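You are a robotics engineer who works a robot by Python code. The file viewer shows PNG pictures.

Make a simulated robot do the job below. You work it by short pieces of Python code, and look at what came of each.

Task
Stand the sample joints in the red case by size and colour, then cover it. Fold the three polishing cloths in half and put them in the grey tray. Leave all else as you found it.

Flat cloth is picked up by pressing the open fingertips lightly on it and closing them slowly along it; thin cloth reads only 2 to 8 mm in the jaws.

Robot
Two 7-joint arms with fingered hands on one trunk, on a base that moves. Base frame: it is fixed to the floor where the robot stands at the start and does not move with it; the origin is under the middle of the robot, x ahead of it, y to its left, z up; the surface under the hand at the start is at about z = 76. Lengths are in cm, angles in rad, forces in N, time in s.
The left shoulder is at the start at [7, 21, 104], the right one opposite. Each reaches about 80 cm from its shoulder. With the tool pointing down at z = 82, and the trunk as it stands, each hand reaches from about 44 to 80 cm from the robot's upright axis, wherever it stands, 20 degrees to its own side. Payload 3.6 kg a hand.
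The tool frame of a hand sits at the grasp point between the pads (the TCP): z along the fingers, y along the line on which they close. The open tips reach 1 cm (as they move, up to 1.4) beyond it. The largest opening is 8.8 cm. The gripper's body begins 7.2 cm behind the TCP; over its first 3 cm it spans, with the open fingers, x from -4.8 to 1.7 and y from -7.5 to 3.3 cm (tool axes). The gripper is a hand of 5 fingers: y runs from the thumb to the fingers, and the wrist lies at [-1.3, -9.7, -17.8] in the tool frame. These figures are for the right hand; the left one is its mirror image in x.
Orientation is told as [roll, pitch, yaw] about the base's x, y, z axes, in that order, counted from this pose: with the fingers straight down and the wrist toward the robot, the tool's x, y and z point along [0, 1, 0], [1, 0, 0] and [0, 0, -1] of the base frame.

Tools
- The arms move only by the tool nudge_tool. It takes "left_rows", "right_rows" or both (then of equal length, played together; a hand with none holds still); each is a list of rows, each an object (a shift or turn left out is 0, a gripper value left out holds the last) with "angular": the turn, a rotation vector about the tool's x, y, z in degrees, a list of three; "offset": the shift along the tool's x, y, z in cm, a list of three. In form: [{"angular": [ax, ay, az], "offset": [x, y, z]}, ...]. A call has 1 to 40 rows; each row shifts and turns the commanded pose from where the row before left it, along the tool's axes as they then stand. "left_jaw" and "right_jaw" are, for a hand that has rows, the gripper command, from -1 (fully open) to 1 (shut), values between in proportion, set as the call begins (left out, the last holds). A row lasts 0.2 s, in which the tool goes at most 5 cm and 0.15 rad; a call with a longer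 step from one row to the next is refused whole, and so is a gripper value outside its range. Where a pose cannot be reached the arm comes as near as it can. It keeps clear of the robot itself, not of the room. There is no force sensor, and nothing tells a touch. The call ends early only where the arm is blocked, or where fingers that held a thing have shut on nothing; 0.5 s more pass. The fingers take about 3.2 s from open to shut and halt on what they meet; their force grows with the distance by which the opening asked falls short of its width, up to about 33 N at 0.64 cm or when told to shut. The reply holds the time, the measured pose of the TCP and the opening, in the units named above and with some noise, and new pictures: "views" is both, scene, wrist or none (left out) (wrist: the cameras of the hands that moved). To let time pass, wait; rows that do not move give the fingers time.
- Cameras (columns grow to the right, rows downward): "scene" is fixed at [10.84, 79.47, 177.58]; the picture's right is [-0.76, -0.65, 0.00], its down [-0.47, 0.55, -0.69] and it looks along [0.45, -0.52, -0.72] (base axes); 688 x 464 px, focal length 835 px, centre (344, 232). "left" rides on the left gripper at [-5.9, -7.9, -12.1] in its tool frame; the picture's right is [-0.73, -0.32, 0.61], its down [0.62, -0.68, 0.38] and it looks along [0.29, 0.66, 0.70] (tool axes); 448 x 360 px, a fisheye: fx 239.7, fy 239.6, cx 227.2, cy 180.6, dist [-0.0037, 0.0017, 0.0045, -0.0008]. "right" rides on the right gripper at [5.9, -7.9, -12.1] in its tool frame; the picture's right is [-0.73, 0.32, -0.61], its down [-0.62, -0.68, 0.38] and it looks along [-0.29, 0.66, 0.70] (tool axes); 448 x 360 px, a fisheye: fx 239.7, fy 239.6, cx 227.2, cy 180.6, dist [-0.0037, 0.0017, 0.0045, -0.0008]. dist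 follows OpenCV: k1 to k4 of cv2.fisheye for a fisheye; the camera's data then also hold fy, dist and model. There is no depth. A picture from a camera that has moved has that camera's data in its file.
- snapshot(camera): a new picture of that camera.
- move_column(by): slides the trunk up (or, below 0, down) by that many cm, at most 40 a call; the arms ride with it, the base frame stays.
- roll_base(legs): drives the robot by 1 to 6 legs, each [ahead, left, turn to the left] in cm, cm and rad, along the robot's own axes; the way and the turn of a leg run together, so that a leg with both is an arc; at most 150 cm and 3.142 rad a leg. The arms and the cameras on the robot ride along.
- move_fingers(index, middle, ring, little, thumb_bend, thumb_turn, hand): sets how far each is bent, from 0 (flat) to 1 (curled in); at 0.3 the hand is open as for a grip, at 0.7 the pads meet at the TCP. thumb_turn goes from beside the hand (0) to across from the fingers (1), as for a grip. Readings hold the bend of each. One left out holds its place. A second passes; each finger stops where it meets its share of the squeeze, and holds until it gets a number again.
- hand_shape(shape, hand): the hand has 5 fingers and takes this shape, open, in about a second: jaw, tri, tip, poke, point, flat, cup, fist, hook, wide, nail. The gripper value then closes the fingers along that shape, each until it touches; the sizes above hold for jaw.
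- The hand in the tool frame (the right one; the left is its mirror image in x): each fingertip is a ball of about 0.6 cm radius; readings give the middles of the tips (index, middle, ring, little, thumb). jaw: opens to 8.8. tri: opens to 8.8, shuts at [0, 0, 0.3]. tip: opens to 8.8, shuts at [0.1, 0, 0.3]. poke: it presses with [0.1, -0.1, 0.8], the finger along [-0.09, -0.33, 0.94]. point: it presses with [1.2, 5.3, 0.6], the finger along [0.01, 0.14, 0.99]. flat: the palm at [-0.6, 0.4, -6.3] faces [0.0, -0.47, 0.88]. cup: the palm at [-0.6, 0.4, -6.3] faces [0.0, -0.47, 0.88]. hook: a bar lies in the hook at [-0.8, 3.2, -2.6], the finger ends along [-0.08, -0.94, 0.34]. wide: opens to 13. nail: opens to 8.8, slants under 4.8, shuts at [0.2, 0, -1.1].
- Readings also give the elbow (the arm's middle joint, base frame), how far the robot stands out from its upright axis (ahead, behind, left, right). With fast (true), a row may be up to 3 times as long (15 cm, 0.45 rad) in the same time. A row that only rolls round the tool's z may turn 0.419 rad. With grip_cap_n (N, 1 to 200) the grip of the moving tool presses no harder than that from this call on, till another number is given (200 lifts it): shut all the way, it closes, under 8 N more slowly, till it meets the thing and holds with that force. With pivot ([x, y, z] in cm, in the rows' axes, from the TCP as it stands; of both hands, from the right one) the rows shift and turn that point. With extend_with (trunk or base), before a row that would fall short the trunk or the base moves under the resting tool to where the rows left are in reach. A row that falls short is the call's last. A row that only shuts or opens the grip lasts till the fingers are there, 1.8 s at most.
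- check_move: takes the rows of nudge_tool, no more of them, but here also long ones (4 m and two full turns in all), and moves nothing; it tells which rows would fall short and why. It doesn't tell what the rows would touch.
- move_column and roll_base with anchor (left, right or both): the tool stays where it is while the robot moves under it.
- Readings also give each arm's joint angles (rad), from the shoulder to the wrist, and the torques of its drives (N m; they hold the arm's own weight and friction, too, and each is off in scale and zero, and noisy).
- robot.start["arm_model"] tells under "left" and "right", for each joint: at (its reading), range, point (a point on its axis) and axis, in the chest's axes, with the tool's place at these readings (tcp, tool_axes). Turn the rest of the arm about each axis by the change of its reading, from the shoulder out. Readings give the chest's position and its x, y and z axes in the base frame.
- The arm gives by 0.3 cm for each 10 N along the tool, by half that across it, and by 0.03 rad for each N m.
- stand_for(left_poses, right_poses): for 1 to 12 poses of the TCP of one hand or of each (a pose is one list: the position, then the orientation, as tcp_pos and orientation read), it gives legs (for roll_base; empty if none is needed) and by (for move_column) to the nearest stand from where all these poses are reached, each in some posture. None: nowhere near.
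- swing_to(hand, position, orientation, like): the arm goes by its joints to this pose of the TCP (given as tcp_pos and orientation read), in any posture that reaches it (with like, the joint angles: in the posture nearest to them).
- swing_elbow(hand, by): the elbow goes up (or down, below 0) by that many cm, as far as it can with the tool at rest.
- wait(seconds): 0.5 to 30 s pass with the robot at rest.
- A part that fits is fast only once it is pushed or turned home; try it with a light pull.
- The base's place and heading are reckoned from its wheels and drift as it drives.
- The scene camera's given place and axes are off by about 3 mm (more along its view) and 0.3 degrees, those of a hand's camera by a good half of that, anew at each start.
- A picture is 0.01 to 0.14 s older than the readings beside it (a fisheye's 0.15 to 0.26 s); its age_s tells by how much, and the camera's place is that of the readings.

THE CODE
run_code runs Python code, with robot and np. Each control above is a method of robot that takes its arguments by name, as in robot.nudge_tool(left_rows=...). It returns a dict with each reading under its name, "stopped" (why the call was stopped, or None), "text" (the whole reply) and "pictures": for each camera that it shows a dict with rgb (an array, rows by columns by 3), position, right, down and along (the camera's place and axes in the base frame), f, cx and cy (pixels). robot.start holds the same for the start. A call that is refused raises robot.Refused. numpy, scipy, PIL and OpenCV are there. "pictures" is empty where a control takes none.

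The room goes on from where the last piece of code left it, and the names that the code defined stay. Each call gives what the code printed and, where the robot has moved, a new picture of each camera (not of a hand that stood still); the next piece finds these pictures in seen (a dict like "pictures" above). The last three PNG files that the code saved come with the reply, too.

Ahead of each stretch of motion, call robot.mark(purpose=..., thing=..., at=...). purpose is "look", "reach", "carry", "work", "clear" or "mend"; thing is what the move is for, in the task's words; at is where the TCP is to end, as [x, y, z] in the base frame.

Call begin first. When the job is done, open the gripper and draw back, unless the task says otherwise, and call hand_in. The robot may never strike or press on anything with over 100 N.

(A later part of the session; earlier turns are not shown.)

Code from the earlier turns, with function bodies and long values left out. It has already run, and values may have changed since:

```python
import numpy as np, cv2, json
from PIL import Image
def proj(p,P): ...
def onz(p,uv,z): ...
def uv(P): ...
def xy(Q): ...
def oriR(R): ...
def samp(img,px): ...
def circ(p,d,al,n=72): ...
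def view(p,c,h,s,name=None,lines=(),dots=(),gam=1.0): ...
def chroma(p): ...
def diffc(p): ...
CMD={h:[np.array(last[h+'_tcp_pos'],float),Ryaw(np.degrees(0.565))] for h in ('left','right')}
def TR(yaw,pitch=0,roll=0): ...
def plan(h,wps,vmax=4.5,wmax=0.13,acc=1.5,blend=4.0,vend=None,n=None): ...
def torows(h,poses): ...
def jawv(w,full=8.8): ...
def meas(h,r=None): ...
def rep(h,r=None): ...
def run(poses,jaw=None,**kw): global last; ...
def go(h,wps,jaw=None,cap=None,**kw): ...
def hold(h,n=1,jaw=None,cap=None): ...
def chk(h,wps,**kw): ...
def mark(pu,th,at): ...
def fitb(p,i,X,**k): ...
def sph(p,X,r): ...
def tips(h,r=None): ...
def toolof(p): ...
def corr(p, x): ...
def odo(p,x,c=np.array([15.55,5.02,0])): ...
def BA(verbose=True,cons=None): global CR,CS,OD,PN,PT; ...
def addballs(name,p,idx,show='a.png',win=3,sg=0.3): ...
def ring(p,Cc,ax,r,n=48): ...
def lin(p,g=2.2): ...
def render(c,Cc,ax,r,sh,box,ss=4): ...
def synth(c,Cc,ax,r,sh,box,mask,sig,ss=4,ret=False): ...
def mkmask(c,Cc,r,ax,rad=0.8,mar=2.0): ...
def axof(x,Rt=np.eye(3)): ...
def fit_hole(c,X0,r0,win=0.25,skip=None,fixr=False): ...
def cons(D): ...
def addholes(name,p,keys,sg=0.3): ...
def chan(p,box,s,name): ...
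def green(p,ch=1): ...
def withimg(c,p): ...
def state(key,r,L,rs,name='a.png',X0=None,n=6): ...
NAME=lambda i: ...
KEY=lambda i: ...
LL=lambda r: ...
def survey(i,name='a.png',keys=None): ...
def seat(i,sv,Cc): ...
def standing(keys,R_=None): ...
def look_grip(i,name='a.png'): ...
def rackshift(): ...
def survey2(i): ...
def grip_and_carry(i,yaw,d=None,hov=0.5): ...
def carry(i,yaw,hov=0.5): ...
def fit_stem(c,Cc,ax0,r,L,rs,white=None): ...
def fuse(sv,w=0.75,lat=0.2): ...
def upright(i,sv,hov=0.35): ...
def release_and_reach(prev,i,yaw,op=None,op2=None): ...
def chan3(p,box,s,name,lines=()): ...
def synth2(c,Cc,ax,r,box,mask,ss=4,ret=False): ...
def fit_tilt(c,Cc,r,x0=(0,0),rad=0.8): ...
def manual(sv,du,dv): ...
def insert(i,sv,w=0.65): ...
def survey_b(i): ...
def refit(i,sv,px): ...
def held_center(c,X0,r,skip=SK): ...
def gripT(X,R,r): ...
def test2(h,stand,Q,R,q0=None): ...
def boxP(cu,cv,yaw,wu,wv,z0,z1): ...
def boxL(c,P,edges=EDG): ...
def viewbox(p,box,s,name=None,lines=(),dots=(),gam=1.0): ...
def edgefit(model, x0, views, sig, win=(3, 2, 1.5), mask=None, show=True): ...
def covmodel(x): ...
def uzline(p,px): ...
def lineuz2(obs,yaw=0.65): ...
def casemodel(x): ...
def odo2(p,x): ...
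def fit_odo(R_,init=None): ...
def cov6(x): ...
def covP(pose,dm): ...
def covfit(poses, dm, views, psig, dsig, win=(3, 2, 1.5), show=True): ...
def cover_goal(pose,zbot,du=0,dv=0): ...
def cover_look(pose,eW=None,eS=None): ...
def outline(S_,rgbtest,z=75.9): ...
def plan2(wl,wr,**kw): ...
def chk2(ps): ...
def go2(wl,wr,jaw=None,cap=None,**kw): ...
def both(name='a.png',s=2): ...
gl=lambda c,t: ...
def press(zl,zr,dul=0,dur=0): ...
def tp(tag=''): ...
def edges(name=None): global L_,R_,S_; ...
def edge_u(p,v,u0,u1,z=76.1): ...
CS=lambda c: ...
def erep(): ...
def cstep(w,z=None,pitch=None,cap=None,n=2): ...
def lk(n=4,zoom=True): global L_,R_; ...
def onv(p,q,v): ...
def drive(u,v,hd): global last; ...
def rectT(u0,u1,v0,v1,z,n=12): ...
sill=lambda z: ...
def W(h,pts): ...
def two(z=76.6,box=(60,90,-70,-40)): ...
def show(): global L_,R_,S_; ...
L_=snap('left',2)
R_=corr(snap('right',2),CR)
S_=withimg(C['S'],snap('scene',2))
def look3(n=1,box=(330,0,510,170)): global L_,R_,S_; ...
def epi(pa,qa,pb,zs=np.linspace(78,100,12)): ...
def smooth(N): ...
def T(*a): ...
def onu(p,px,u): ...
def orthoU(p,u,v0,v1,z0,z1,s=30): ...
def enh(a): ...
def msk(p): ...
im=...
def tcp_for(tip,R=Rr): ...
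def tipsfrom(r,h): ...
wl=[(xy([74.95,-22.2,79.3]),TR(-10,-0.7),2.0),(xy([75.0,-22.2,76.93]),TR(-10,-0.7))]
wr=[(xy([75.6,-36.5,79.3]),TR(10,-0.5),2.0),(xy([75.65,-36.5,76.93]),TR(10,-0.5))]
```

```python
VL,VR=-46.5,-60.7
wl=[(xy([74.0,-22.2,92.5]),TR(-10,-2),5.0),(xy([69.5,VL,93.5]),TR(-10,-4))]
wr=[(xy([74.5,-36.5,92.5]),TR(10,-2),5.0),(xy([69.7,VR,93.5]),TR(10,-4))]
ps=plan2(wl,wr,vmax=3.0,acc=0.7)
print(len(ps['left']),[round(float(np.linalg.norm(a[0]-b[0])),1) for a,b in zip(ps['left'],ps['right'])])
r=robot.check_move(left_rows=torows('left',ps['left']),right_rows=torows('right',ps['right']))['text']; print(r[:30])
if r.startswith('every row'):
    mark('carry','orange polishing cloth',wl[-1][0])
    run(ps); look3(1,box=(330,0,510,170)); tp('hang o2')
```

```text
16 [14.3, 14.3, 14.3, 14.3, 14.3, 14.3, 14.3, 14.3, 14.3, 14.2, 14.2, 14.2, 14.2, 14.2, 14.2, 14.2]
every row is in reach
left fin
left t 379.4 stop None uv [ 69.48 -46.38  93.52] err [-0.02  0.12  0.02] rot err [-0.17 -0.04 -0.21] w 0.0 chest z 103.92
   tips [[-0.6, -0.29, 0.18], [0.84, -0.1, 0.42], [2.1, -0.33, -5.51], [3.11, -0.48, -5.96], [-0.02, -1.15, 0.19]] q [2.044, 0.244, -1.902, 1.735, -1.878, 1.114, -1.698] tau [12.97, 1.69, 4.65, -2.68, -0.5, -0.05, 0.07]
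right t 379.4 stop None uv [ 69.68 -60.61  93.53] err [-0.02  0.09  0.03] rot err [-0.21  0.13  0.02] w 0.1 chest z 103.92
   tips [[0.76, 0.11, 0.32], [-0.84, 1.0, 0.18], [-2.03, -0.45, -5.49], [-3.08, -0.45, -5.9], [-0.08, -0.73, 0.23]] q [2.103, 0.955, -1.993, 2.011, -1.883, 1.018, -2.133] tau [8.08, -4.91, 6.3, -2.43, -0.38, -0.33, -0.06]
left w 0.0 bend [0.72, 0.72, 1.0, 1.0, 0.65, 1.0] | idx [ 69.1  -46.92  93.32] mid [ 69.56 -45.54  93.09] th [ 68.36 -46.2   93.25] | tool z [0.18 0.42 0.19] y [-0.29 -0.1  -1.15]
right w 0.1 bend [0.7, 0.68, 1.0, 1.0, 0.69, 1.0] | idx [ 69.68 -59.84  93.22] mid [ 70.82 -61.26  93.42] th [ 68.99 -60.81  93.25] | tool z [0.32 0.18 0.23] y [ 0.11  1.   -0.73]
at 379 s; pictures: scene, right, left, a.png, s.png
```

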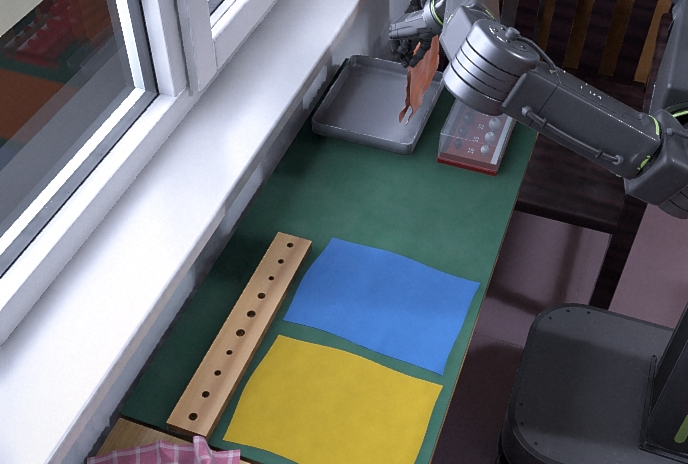

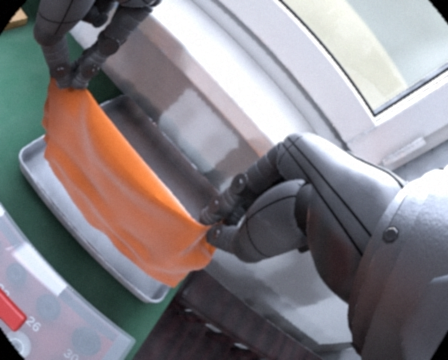

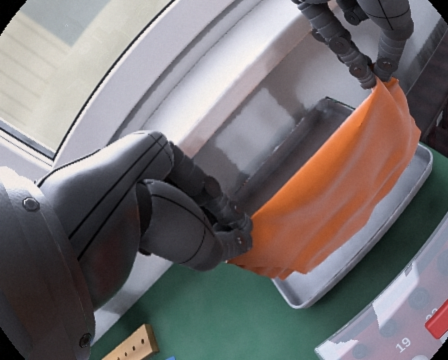

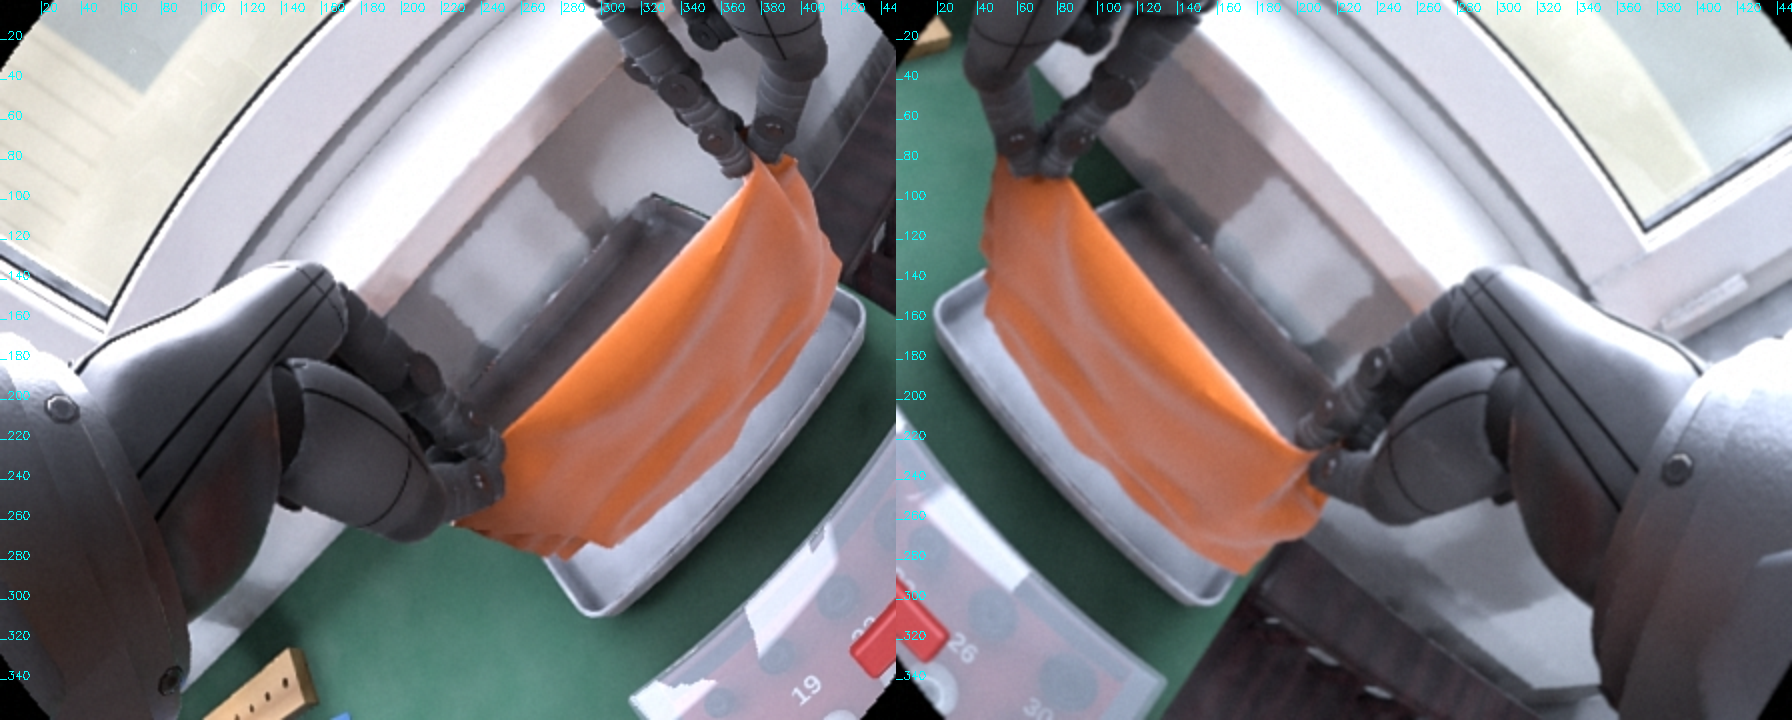

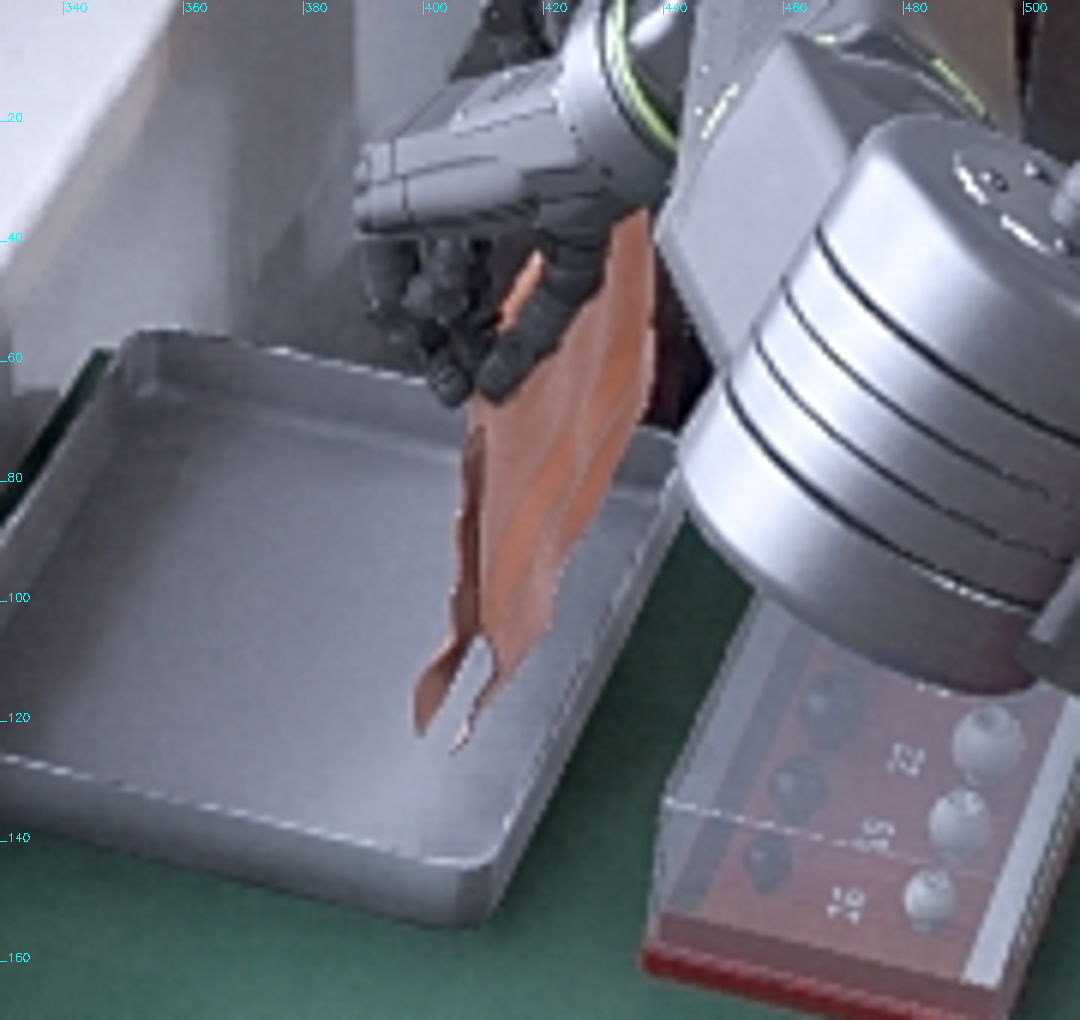

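```python
for pl in [(305,275),(284,282),(271,279)]:
    for psn in [(405,125),(399.5,123)]: print(pl,psn,end=' '); T((L_,pl),(S_,psn))
T((L_,(305,275)),(R_,(44,160)))
for pl in [(420,137),(417,148),(405,180)]:
    for pr in [(173,288),(187,275)]: print(pl,pr,end=' '); T((L_,pl),(R_,pr))
print('S right',end=' '); T((R_,(173,288)),(S_,(438,65)))
a=viewbox(L_,(220,60,440,300),4); b=viewbox(R_,(20,60,240,300),4)
Image.fromarray(np.hstack([enh(a),enh(b)])).save('b.png')
Image.fromarray(np.hstack([enh(orthoU(L_,69.0,-67,-41,76,96)),enh(orthoU(R_,69.0,-67,-41,76,96))])).save('c.png')
```

```text
(305, 275) (405, 125) [ 68.76 -44.93  80.39] ([array([-0.8, -0.9]), array([0.6, 0.3])],)
(305, 275) (399.5, 123) [ 69.32 -44.89  80.4 ] ([array([-3.9, -4.4]), array([3.2, 1.7])],)
(284, 282) (405, 125) [ 68.67 -43.12  82.07] ([array([1.8, 2.2]), array([-1.5, -0.9])],)
(284, 282) (399.5, 123) [ 69.23 -43.08  82.06] ([array([-1.3, -1.5]), array([1. , 0.6])],)
(271, 279) (405, 125) [ 68.97 -42.45  82.89] ([array([5. , 6.4]), array([-4. , -2.6])],)
(271, 279) (399.5, 123) [ 69.55 -42.41  82.85] ([array([2. , 2.5]), array([-1.6, -1.1])],)
[ 68.84 -44.77  79.64] ([array([0.3, 0.3]), array([ 0.3, -0.2])],)
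(420, 137) (173, 288) [ 69.08 -64.95  80.7 ] ([array([-0.7, -0.6]), array([-0.6,  0.7])],)
(420, 137) (187, 275) [ 68.71 -63.5   84.37] ([array([ -5.4, -10.3]), array([-10.6,   4.9])],)
(417, 148) (173, 288) [ 71.37 -67.35  73.72] ([array([-1.8, -2. ]), array([-2. ,  1.8])],)
(417, 148) (187, 275) [ 69.13 -63.59  82.82] ([array([ -4.6, -14.6]), array([-14.8,   3.8])],)
(405, 180) (173, 288) [ 69.62 -63.65  76.82] ([array([  6. , -20.1]), array([-20.1,  -7.5])],)
(405, 180) (187, 275) [ 61.   -54.37 102.44] ([array([  67.7, -144.9]), array([-176.6, -160.8])],)
S right [ 68.79 -64.87  80.82] ([array([-2. ,  2.1]), array([-1.4, -0.9])],)
at 379 s; pictures: b.png, c.png
```

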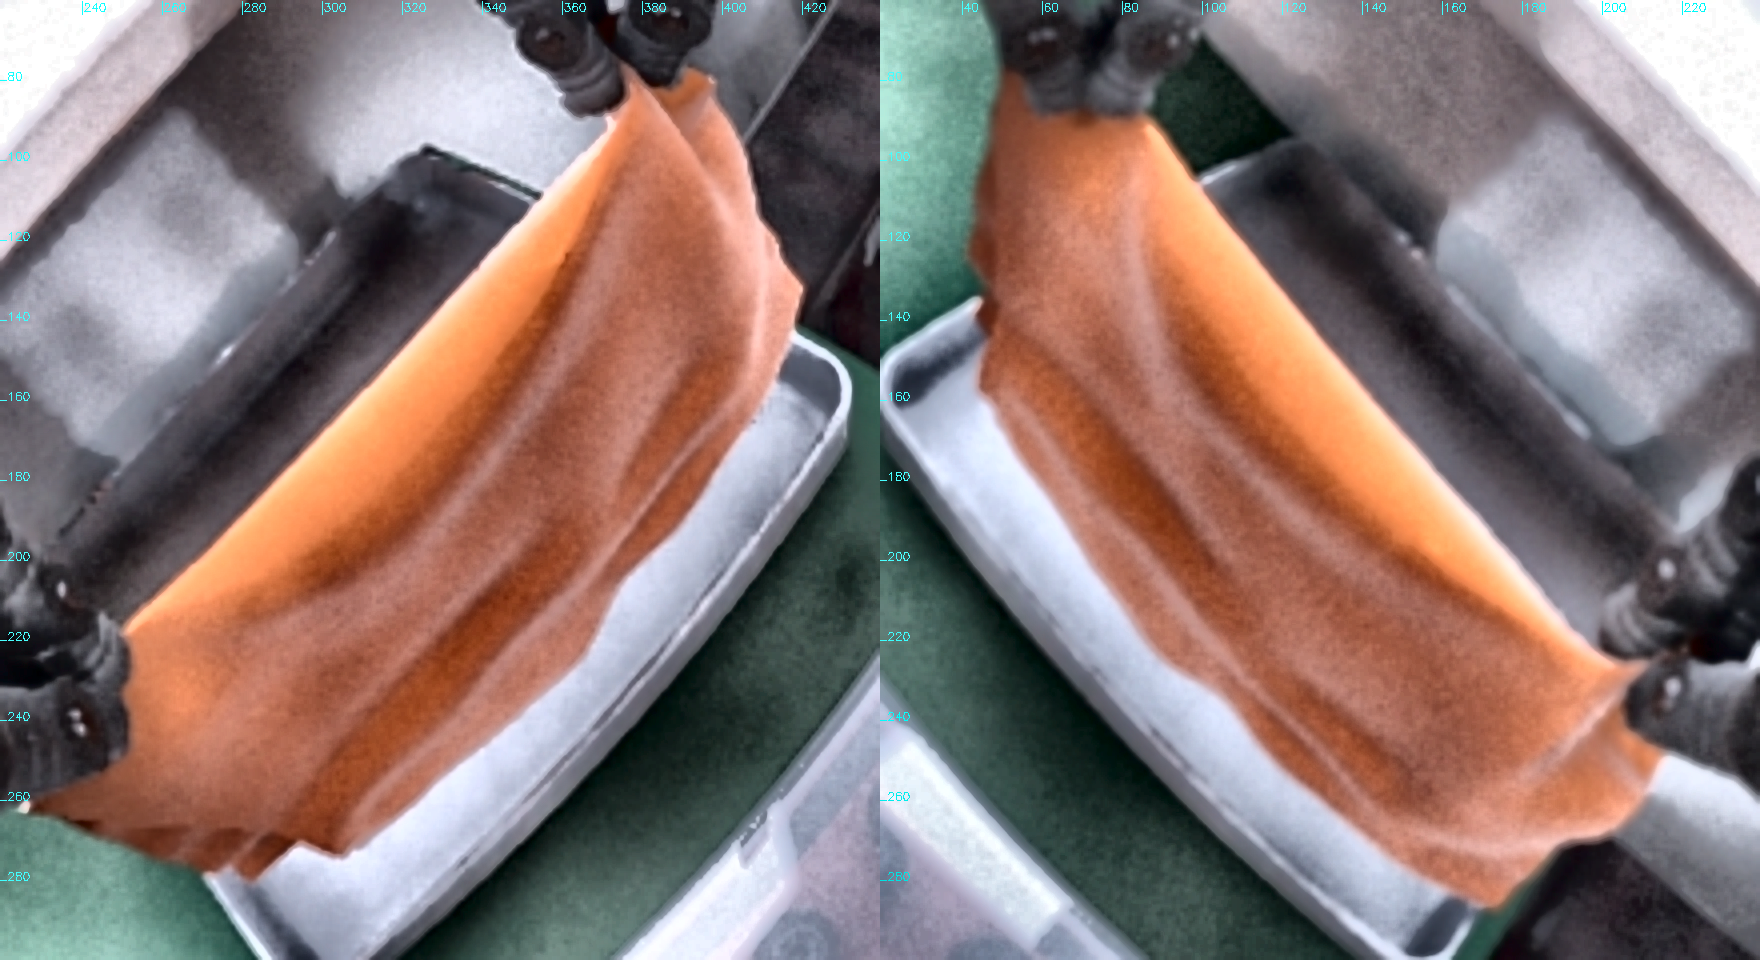

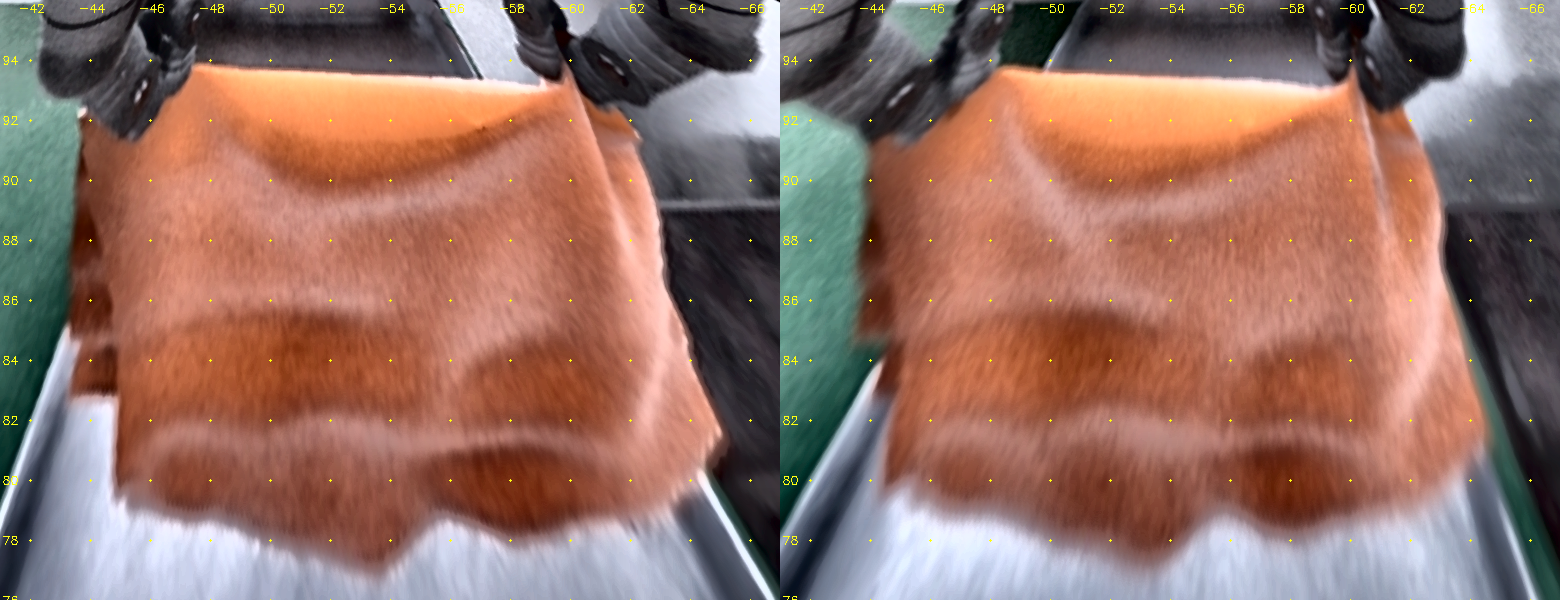

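```python
def drawline(p,A,B,im,sc,col):
    q=proj(p,xy(np.linspace(A,B,60)))
    for x,y in q:
        if np.isfinite(x): cv2.circle(im,(int((x+.5)*sc),int((y+.5)*sc)),1,col,-1)
ims=[]
for p in (L_,R_):
    im=cv2.resize(p['rgb'],None,fx=2,fy=2,interpolation=cv2.INTER_CUBIC).copy()
    drawline(p,[84.5,-75,92],[84.5,-20,92],im,2,(255,0,0)); drawline(p,[84.5,-75,89.8],[84.5,-20,89.8],im,2,(0,0,255))
    for A,B in [([66.9,-42,78.5],[66.9,-65.3,78.5]),([86.8,-42,78.5],[86.8,-65.3,78.5]),([66.9,-42,78.5],[86.8,-42,78.5]),([66.9,-65.3,78.5],[86.8,-65.3,78.5])]: drawline(p,A,B,im,2,(255,255,0))
    ims.append(im)
Image.fromarray(np.hstack(ims)).save('a.png')
im=cv2.resize(S_['rgb'],None,fx=3,fy=3,interpolation=cv2.INTER_CUBIC).copy()
drawline(S_,[84.5,-75,92],[84.5,0,92],im,3,(255,0,0)); drawline(S_,[84.5,-75,89.8],[84.5,0,89.8],im,3,(0,0,255))
for A,B in [([66.9,-42,78.5],[66.9,-65.3,78.5]),([86.8,-42,78.5],[86.8,-65.3,78.5]),([66.9,-42,78.5],[86.8,-42,78.5]),([66.9,-65.3,78.5],[86.8,-65.3,78.5])]: drawline(S_,A,B,im,3,(255,255,0))
Image.fromarray(im[:700,500:1500]).save('s.png')
```

```text
Traceback (most recent call last):
  File "code167", line 10, in <module>
    for A,B in [([66.9,-42,78.5],[66.9,-65.3,78.5]),([86.8,-42,78.5],[86.8,-65.3,78.5]),([66.9,-42,78.5],[86.8,-42,78.5]),([66.9,-65.3,78.5],[86.8,-65.3,78.5])]: drawline(p,A,B,im,2,(255,255,0))
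                                                                                                                                                                  ~~~~~~~~^^^^^^^^^^^^^^^^^^^^^^^^
  File "code167", line 3, in drawline
    q=proj(p,xy(np.linspace(A,B,60)))
             ~~^^^^^^^^^^^^^^^^^^^^^
  File "code3", line 31, in xy
    Q=np.asarray(Q,float); return np.stack([Q[...,0]*np.cos(A)-Q[...,1]*np.sin(A),Q[...,0]*np.sin(A)+Q[...,1]*np.cos(A),Q[...,2]],-1)
                                            ~~~~~~~~^~~~~~~~~~
ValueError: operands could not be broadcast together with shapes (60,) (3,)
at 379 s; pictures: none, as the robot has not moved
```

```python
A=np.radians(20.0)
print(uv(CMD['left'][0]),uv(CMD['right'][0]),xy([71.5,-43.5,0]))
import types
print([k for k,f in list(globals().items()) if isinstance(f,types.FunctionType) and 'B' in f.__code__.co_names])
TRAYL=[([66.9,-42,78.5],[66.9,-65.3,78.5]),([86.8,-42,78.5],[86.8,-65.3,78.5]),([66.9,-42,78.5],[86.8,-42,78.5]),([66.9,-65.3,78.5],[86.8,-65.3,78.5])]
def overlay():
    ims=[]
    for p in (L_,R_):
        im=cv2.resize(p['rgb'],None,fx=2,fy=2,interpolation=cv2.INTER_CUBIC).copy()
        drawline(p,[84.5,-75,92],[84.5,-20,92],im,2,(255,0,0)); drawline(p,[84.5,-75,89.8],[84.5,-20,89.8],im,2,(0,0,255))
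        for e0,e1 in TRAYL: drawline(p,e0,e1,im,2,(255,255,0))
        ims.append(im)
    Image.fromarray(np.hstack(ims)).save('a.png')
    im=cv2.resize(S_['rgb'],None,fx=3,fy=3,interpolation=cv2.INTER_CUBIC).copy()
    drawline(S_,[84.5,-75,92],[84.5,0,92],im,3,(255,0,0)); drawline(S_,[84.5,-75,89.8],[84.5,0,89.8],im,3,(0,0,255))
    for e0,e1 in TRAYL: drawline(S_,e0,e1,im,3,(255,255,0))
    Image.fromarray(im[:700,500:1500]).save('s.png')
overlay()
```

```text
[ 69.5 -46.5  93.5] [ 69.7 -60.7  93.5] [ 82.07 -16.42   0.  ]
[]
at 379 s; pictures: a.png, s.png
```

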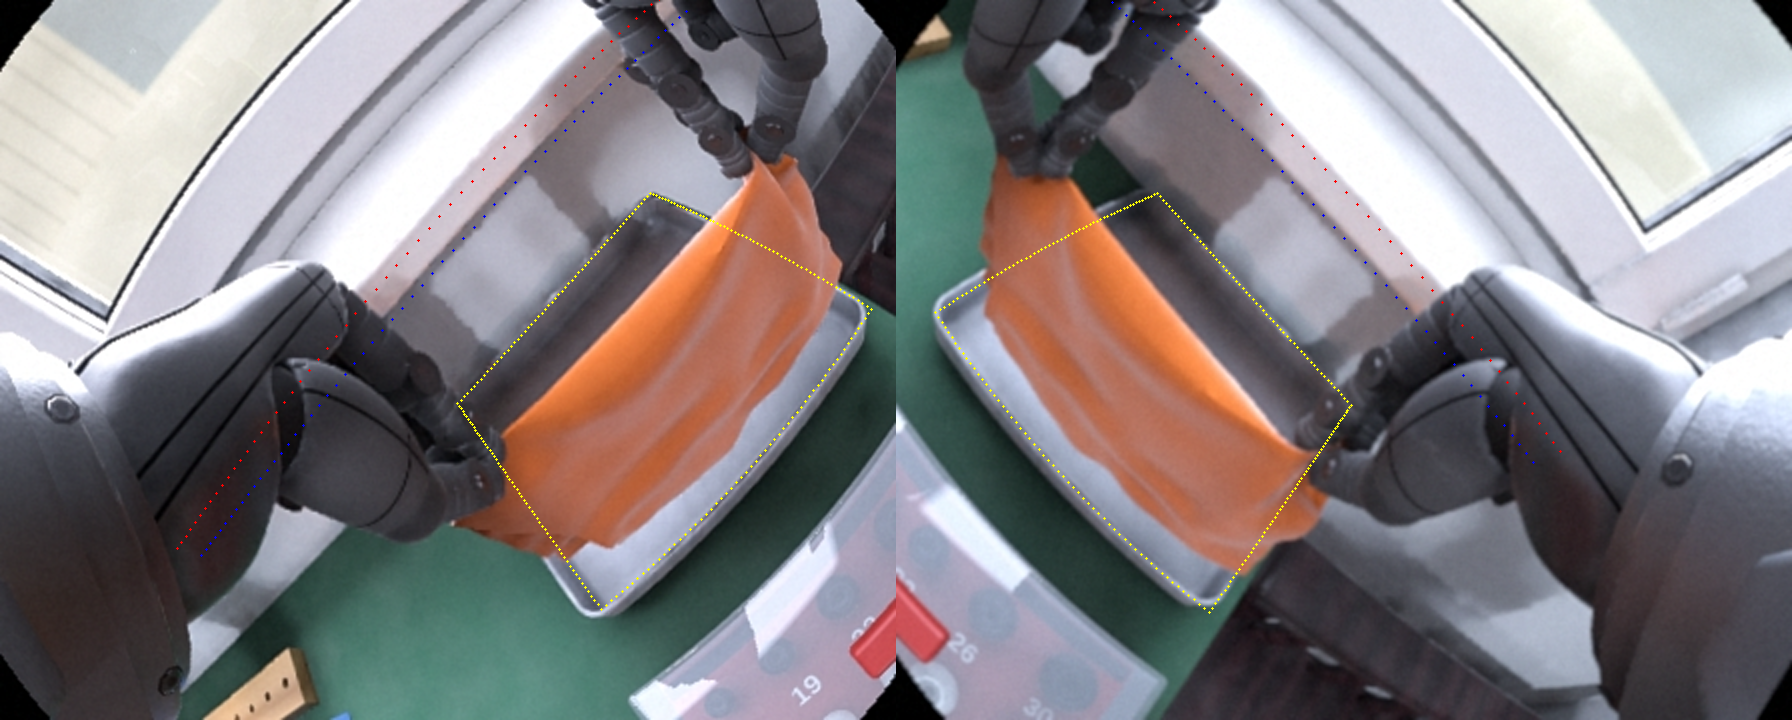

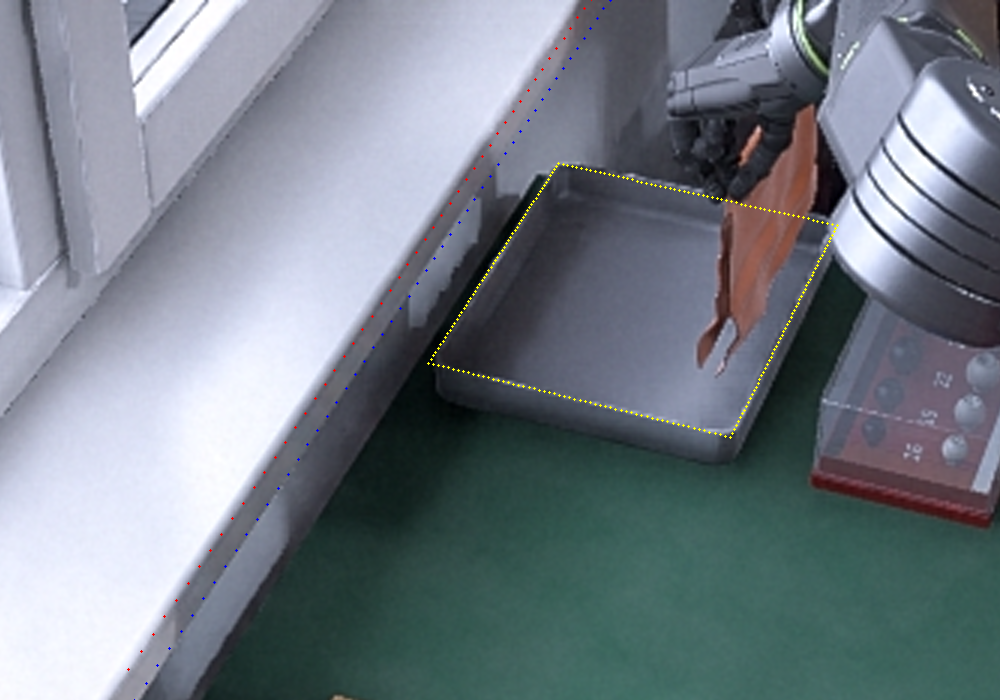

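```python
VL,VR=-45.7,-59.9
wl=W('left',[(78,93.2,-20,3),(81.5,91.2,-25,1)]); wr=W('right',[(78,93.2,-20,3),(81.5,91.2,-25,1)])
ps=plan2(wl,wr,vmax=2.2,acc=0.6,vend=0.4)
sv={h:list(CMD[h]) for h in CMD}
for h in CMD: CMD[h]=list(ps[h][-1])
lay=[(81.4,89.6,-25,0.7),(80.8,87.5,-22,1.0),(76.5,83.1,-11,3),(71.4,78.7,0,1)]
p2=plan2(W('left',lay),W('right',lay),vmax=1.6,acc=0.4)
for h in CMD: CMD[h]=sv[h]
al={h:ps[h]+p2[h] for h in ps}
r=robot.check_move(left_rows=torows('left',al['left']),right_rows=torows('right',al['right']))['text']; print(len(al['left']),r[:300])
if r.startswith('every row'):
    mark('carry','orange polishing cloth',p2['left'][-1][0])
    run(ps); look3(1,box=(290,0,470,170))
```

```text
24 every row is in reach
left fingertips at the last pose, as now bent (base frame): [[82.5, -19.1, 78.5], [82.5, -17.7, 78.3], [81.9, -16.4, 84.2], [81.6, -15.5, 84.6], [81.6, -18.6, 78.5]]
right fingertips at the last pose, as now bent (base frame): [[87.2, -31.1, 78.4], [88.9, -32.0, 78.5], [88.3, -
left t 381.9 stop None uv [ 81.47 -45.55  91.2 ] err [-0.03  0.15  0.  ] rot err [-0.13  0.11 -0.02] w 0.0 chest z 103.96
   tips [[-0.6, -0.29, 0.18], [0.84, -0.1, 0.42], [2.1, -0.33, -5.51], [3.11, -0.48, -5.96], [-0.02, -1.15, 0.19]] q [1.89, 0.201, -2.026, 1.503, -2.426, 0.904, -1.496] tau [14.65, 0.78, 4.96, -2.38, -0.44, -0.02, 0.02]
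right t 381.9 stop None uv [ 81.49 -59.75  91.2 ] err [-0.01  0.15  0.  ] rot err [ 0.25 -0.23  0.13] w 0.1 chest z 103.96
   tips [[0.76, 0.11, 0.32], [-0.84, 1.0, 0.18], [-2.03, -0.45, -5.49], [-3.08, -0.45, -5.9], [-0.05, -0.61, 0.18]] q [1.841, 0.841, -1.955, 1.754, -2.491, 0.703, -1.829] tau [10.08, -3.19, 7.05, -1.98, -0.33, -0.34, -0.07]
at 382 s; pictures: scene, right, left, a.png, s.png
```

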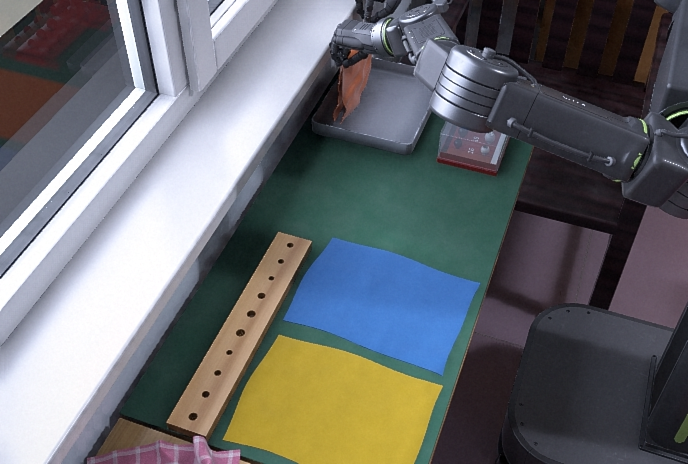

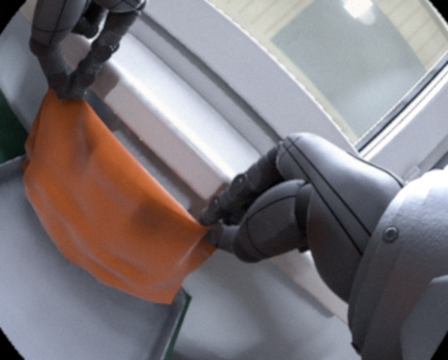

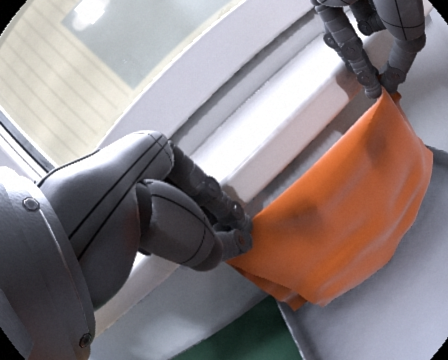

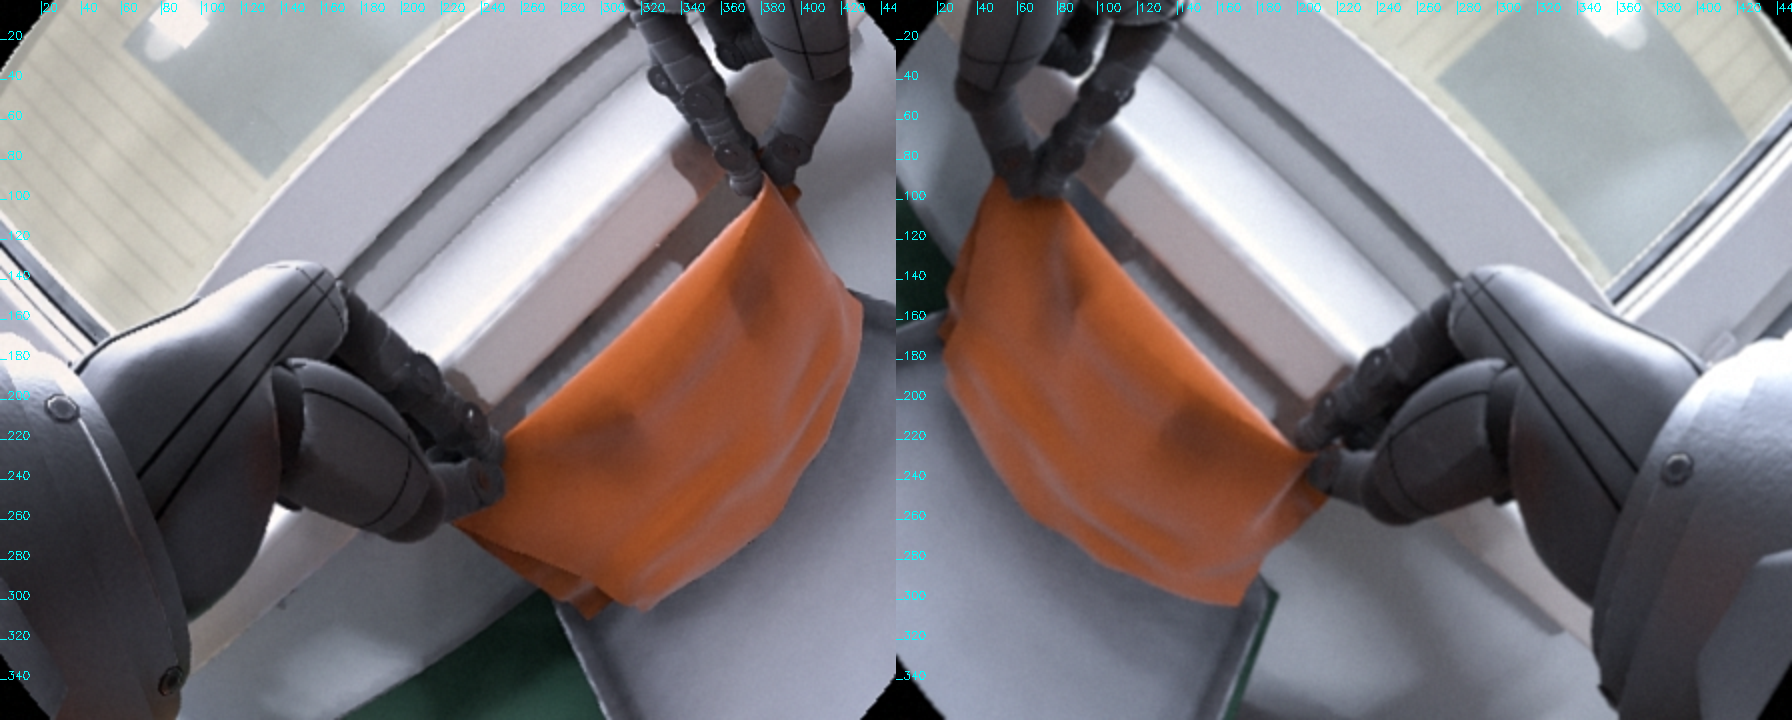

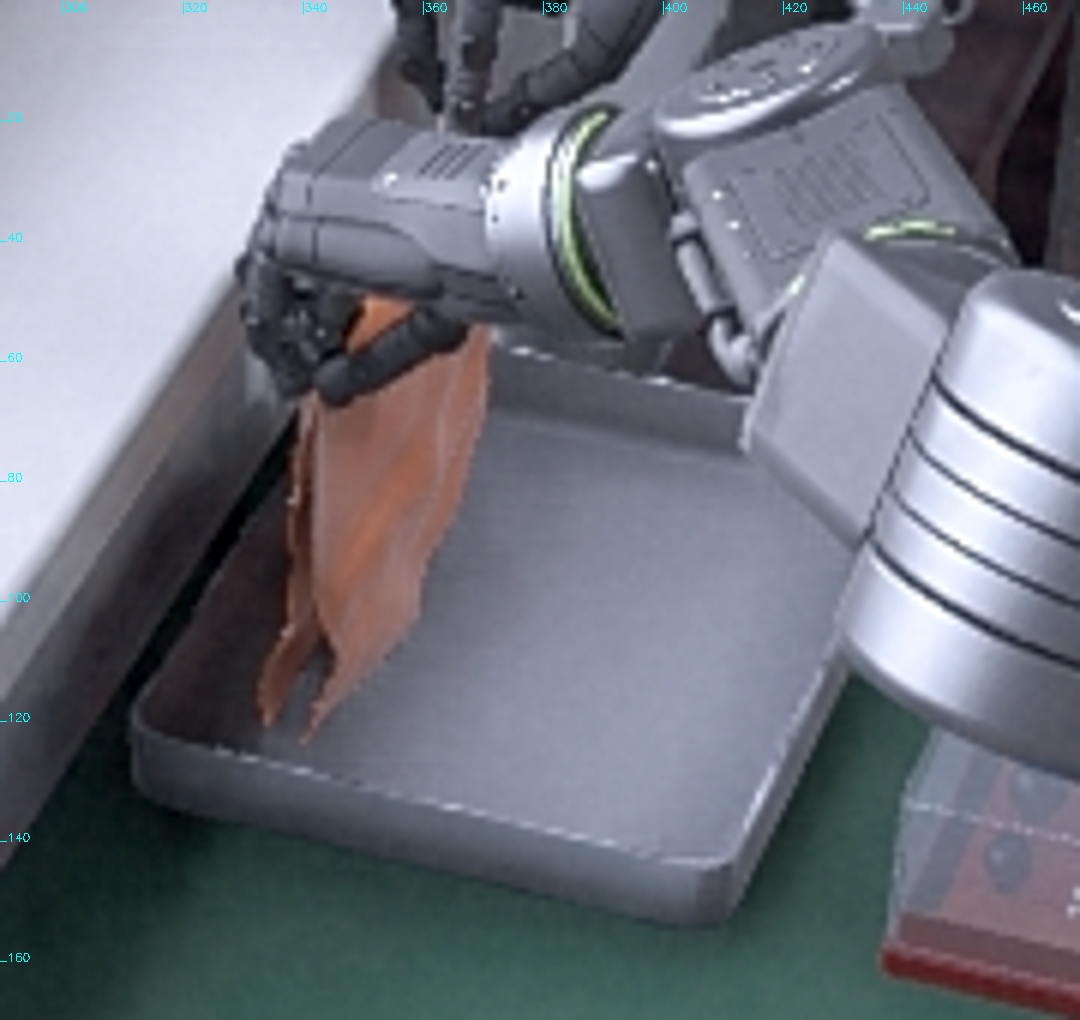

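```python
T((L_,(294,310)),(S_,(334,121))); T((L_,(322,307)),(S_,(340,124))); T((R_,(171,304)),(L_,(430,157)))
lay=[(81.5,89.4,-25,0.7,-0.15),(81.0,87.5,-22,1.0,-0.3),(79.2,85.5,-17,1,-0.4)]
run(plan2(W('left',lay),W('right',lay),vmax=1.1,acc=0.4)); look3(1,box=(290,0,470,170))
```

```text
[ 81.88 -42.38  79.5 ] ([array([-0.1, -0.2]), array([0.1, 0.1])],)
[ 81.46 -44.41  77.37] ([array([-0.2, -0.3]), array([0.1, 0.1])],)
[ 83.83 -63.87  78.58] ([array([-0.2,  0.2]), array([-0.2, -0.2])],)
left t 384.5 stop None uv [ 79.18 -46.01  85.5 ] err [-0.02  0.09  0.  ] rot err [-0.25  0.17  0.02] w 0.0 chest z 103.96
   tips [[-0.6, -0.29, 0.18], [0.84, -0.1, 0.42], [2.1, -0.33, -5.51], [3.11, -0.48, -5.96], [-0.02, -1.15, 0.19]] q [1.824, 0.175, -2.046, 1.497, -2.337, 0.906, -1.531] tau [15.39, 0.39, 4.96, -2.54, -0.44, -0.01, 0.0]
right t 384.5 stop None uv [ 79.24 -60.21  85.54] err [0.04 0.09 0.04] rot err [ 0.01 -0.01  0.08] w 0.1 chest z 103.96
   tips [[0.76, 0.11, 0.32], [-0.84, 1.0, 0.18], [-2.03, -0.45, -5.49], [-3.08, -0.45, -5.9], [-0.05, -0.61, 0.18]] q [1.798, 0.838, -2.004, 1.765, -2.405, 0.716, -1.878] tau [9.89, -2.98, 7.53, -1.69, -0.51, -0.19, 0.0]
at 385 s; pictures: scene, right, left, a.png, s.png
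```

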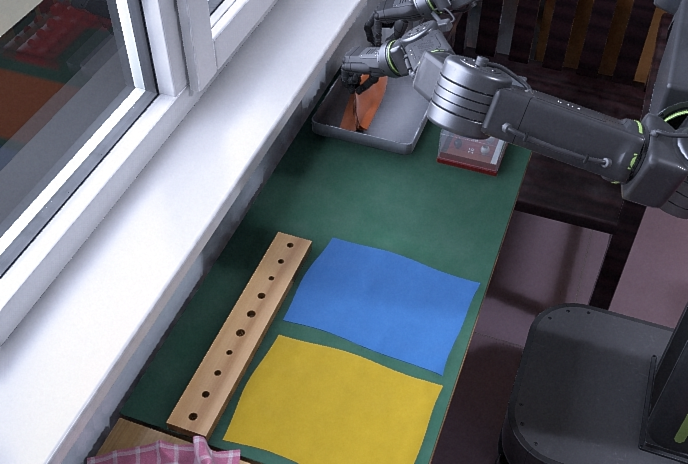

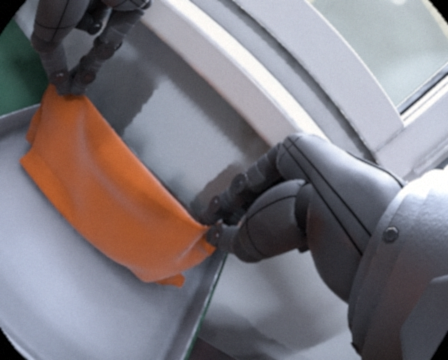

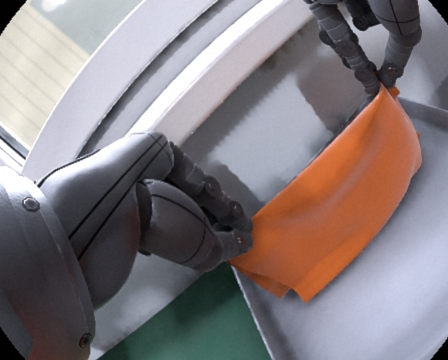

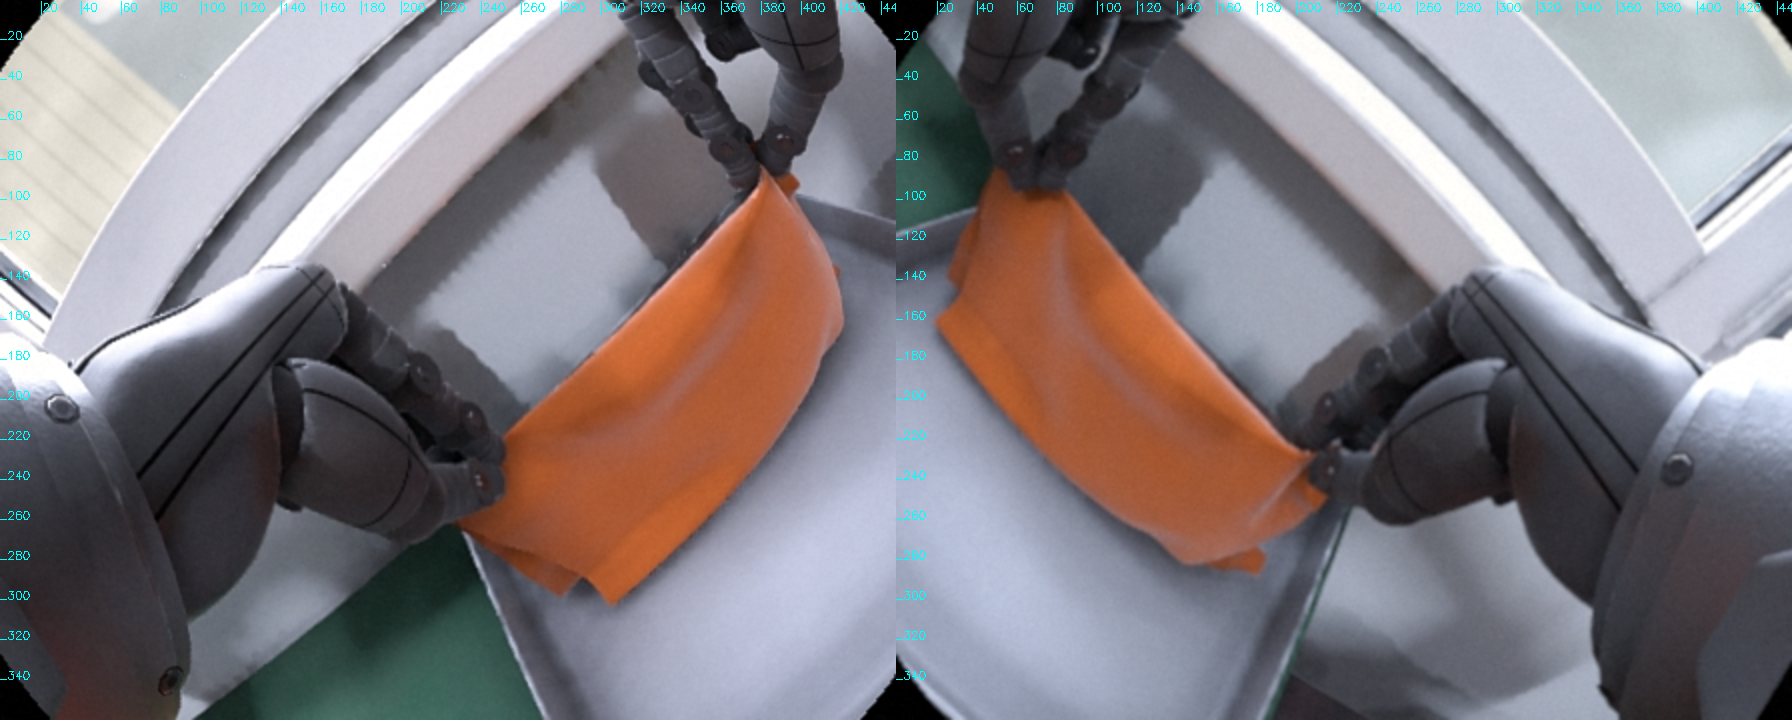

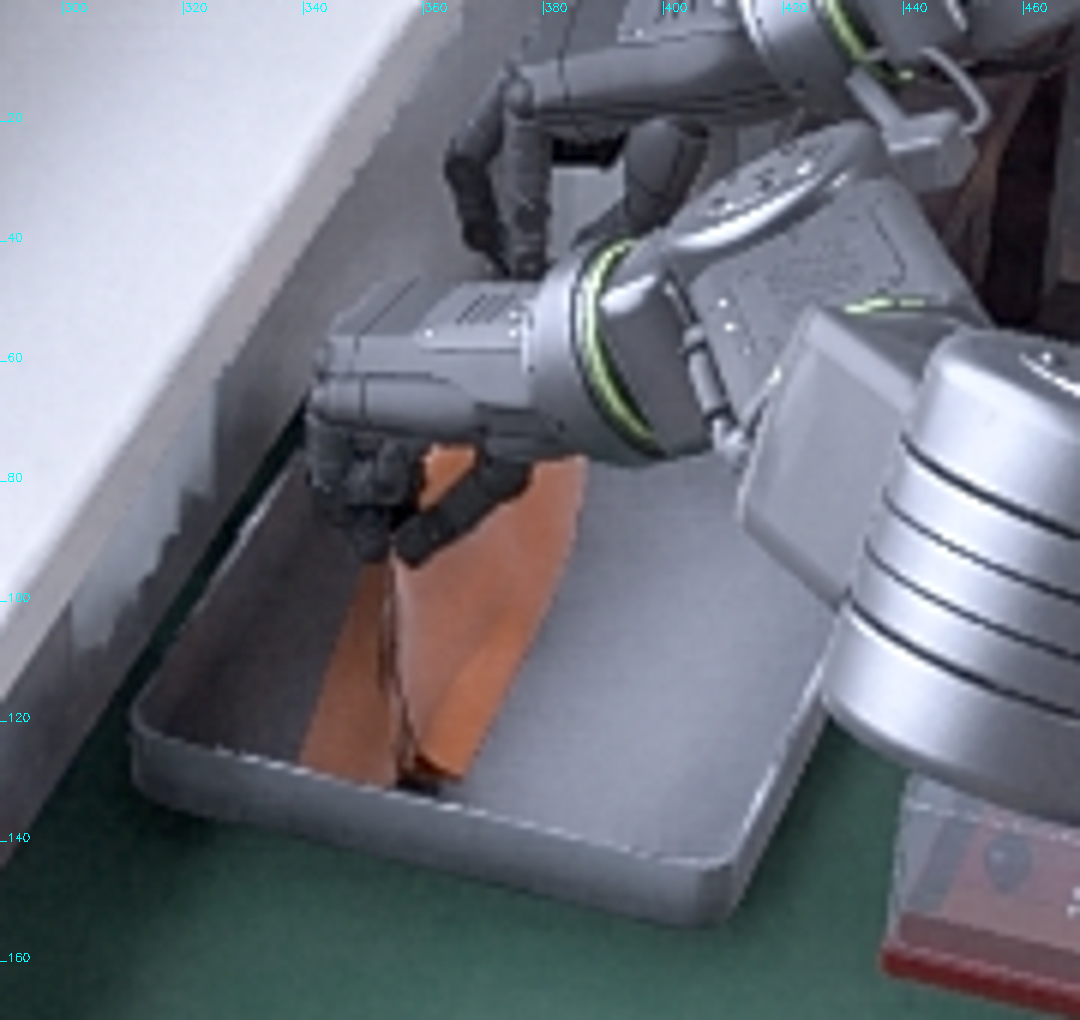

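```python
print(uv(onz(S_,(340,126),76.6)),uv(onz(S_,(350,95),76.6)))
lay=[(75.6,82.1,-9,2.5,-0.4),(71.3,78.8,2,1,-0.4)]
run(plan2(W('left',lay),W('right',lay),vmax=1.5,acc=0.6,vend=0.5)); look3(1,box=(290,0,470,170)); two(76.6,(62,90,-68,-40))
```

```text
[ 81.62 -44.76  76.6 ] [ 83.25 -54.52  76.6 ]
left t 387.0 stop None uv [ 71.26 -45.99  78.82] err [-0.04  0.11  0.02] rot err [ 0.15 -0.2   0.08] w 0.0 chest z 103.9
   tips [[-0.65, -0.28, 0.14], [0.85, -0.04, 0.33], [2.1, -0.33, -5.51], [3.11, -0.48, -5.96], [-0.11, -1.09, 0.15]] q [1.775, 0.166, -2.049, 1.583, -2.044, 0.974, -1.648] tau [15.08, 0.56, 4.69, -2.06, -0.31, 0.08, 0.0]
right t 387.0 stop None uv [ 71.28 -60.22  78.8 ] err [-0.02  0.08  0.  ] rot err [-0.04 -0.15  0.08] w 0.1 chest z 103.9
   tips [[0.76, 0.11, 0.32], [-0.84, 1.0, 0.18], [-2.03, -0.45, -5.49], [-3.08, -0.45, -5.9], [-0.05, -0.61, 0.18]] q [1.824, 0.833, -2.121, 1.869, -2.115, 0.824, -1.997] tau [9.75, -2.02, 6.25, -1.78, -0.24, -0.28, -0.06]
at 387 s; pictures: scene, right, left, a.png, s.png, c.png
```

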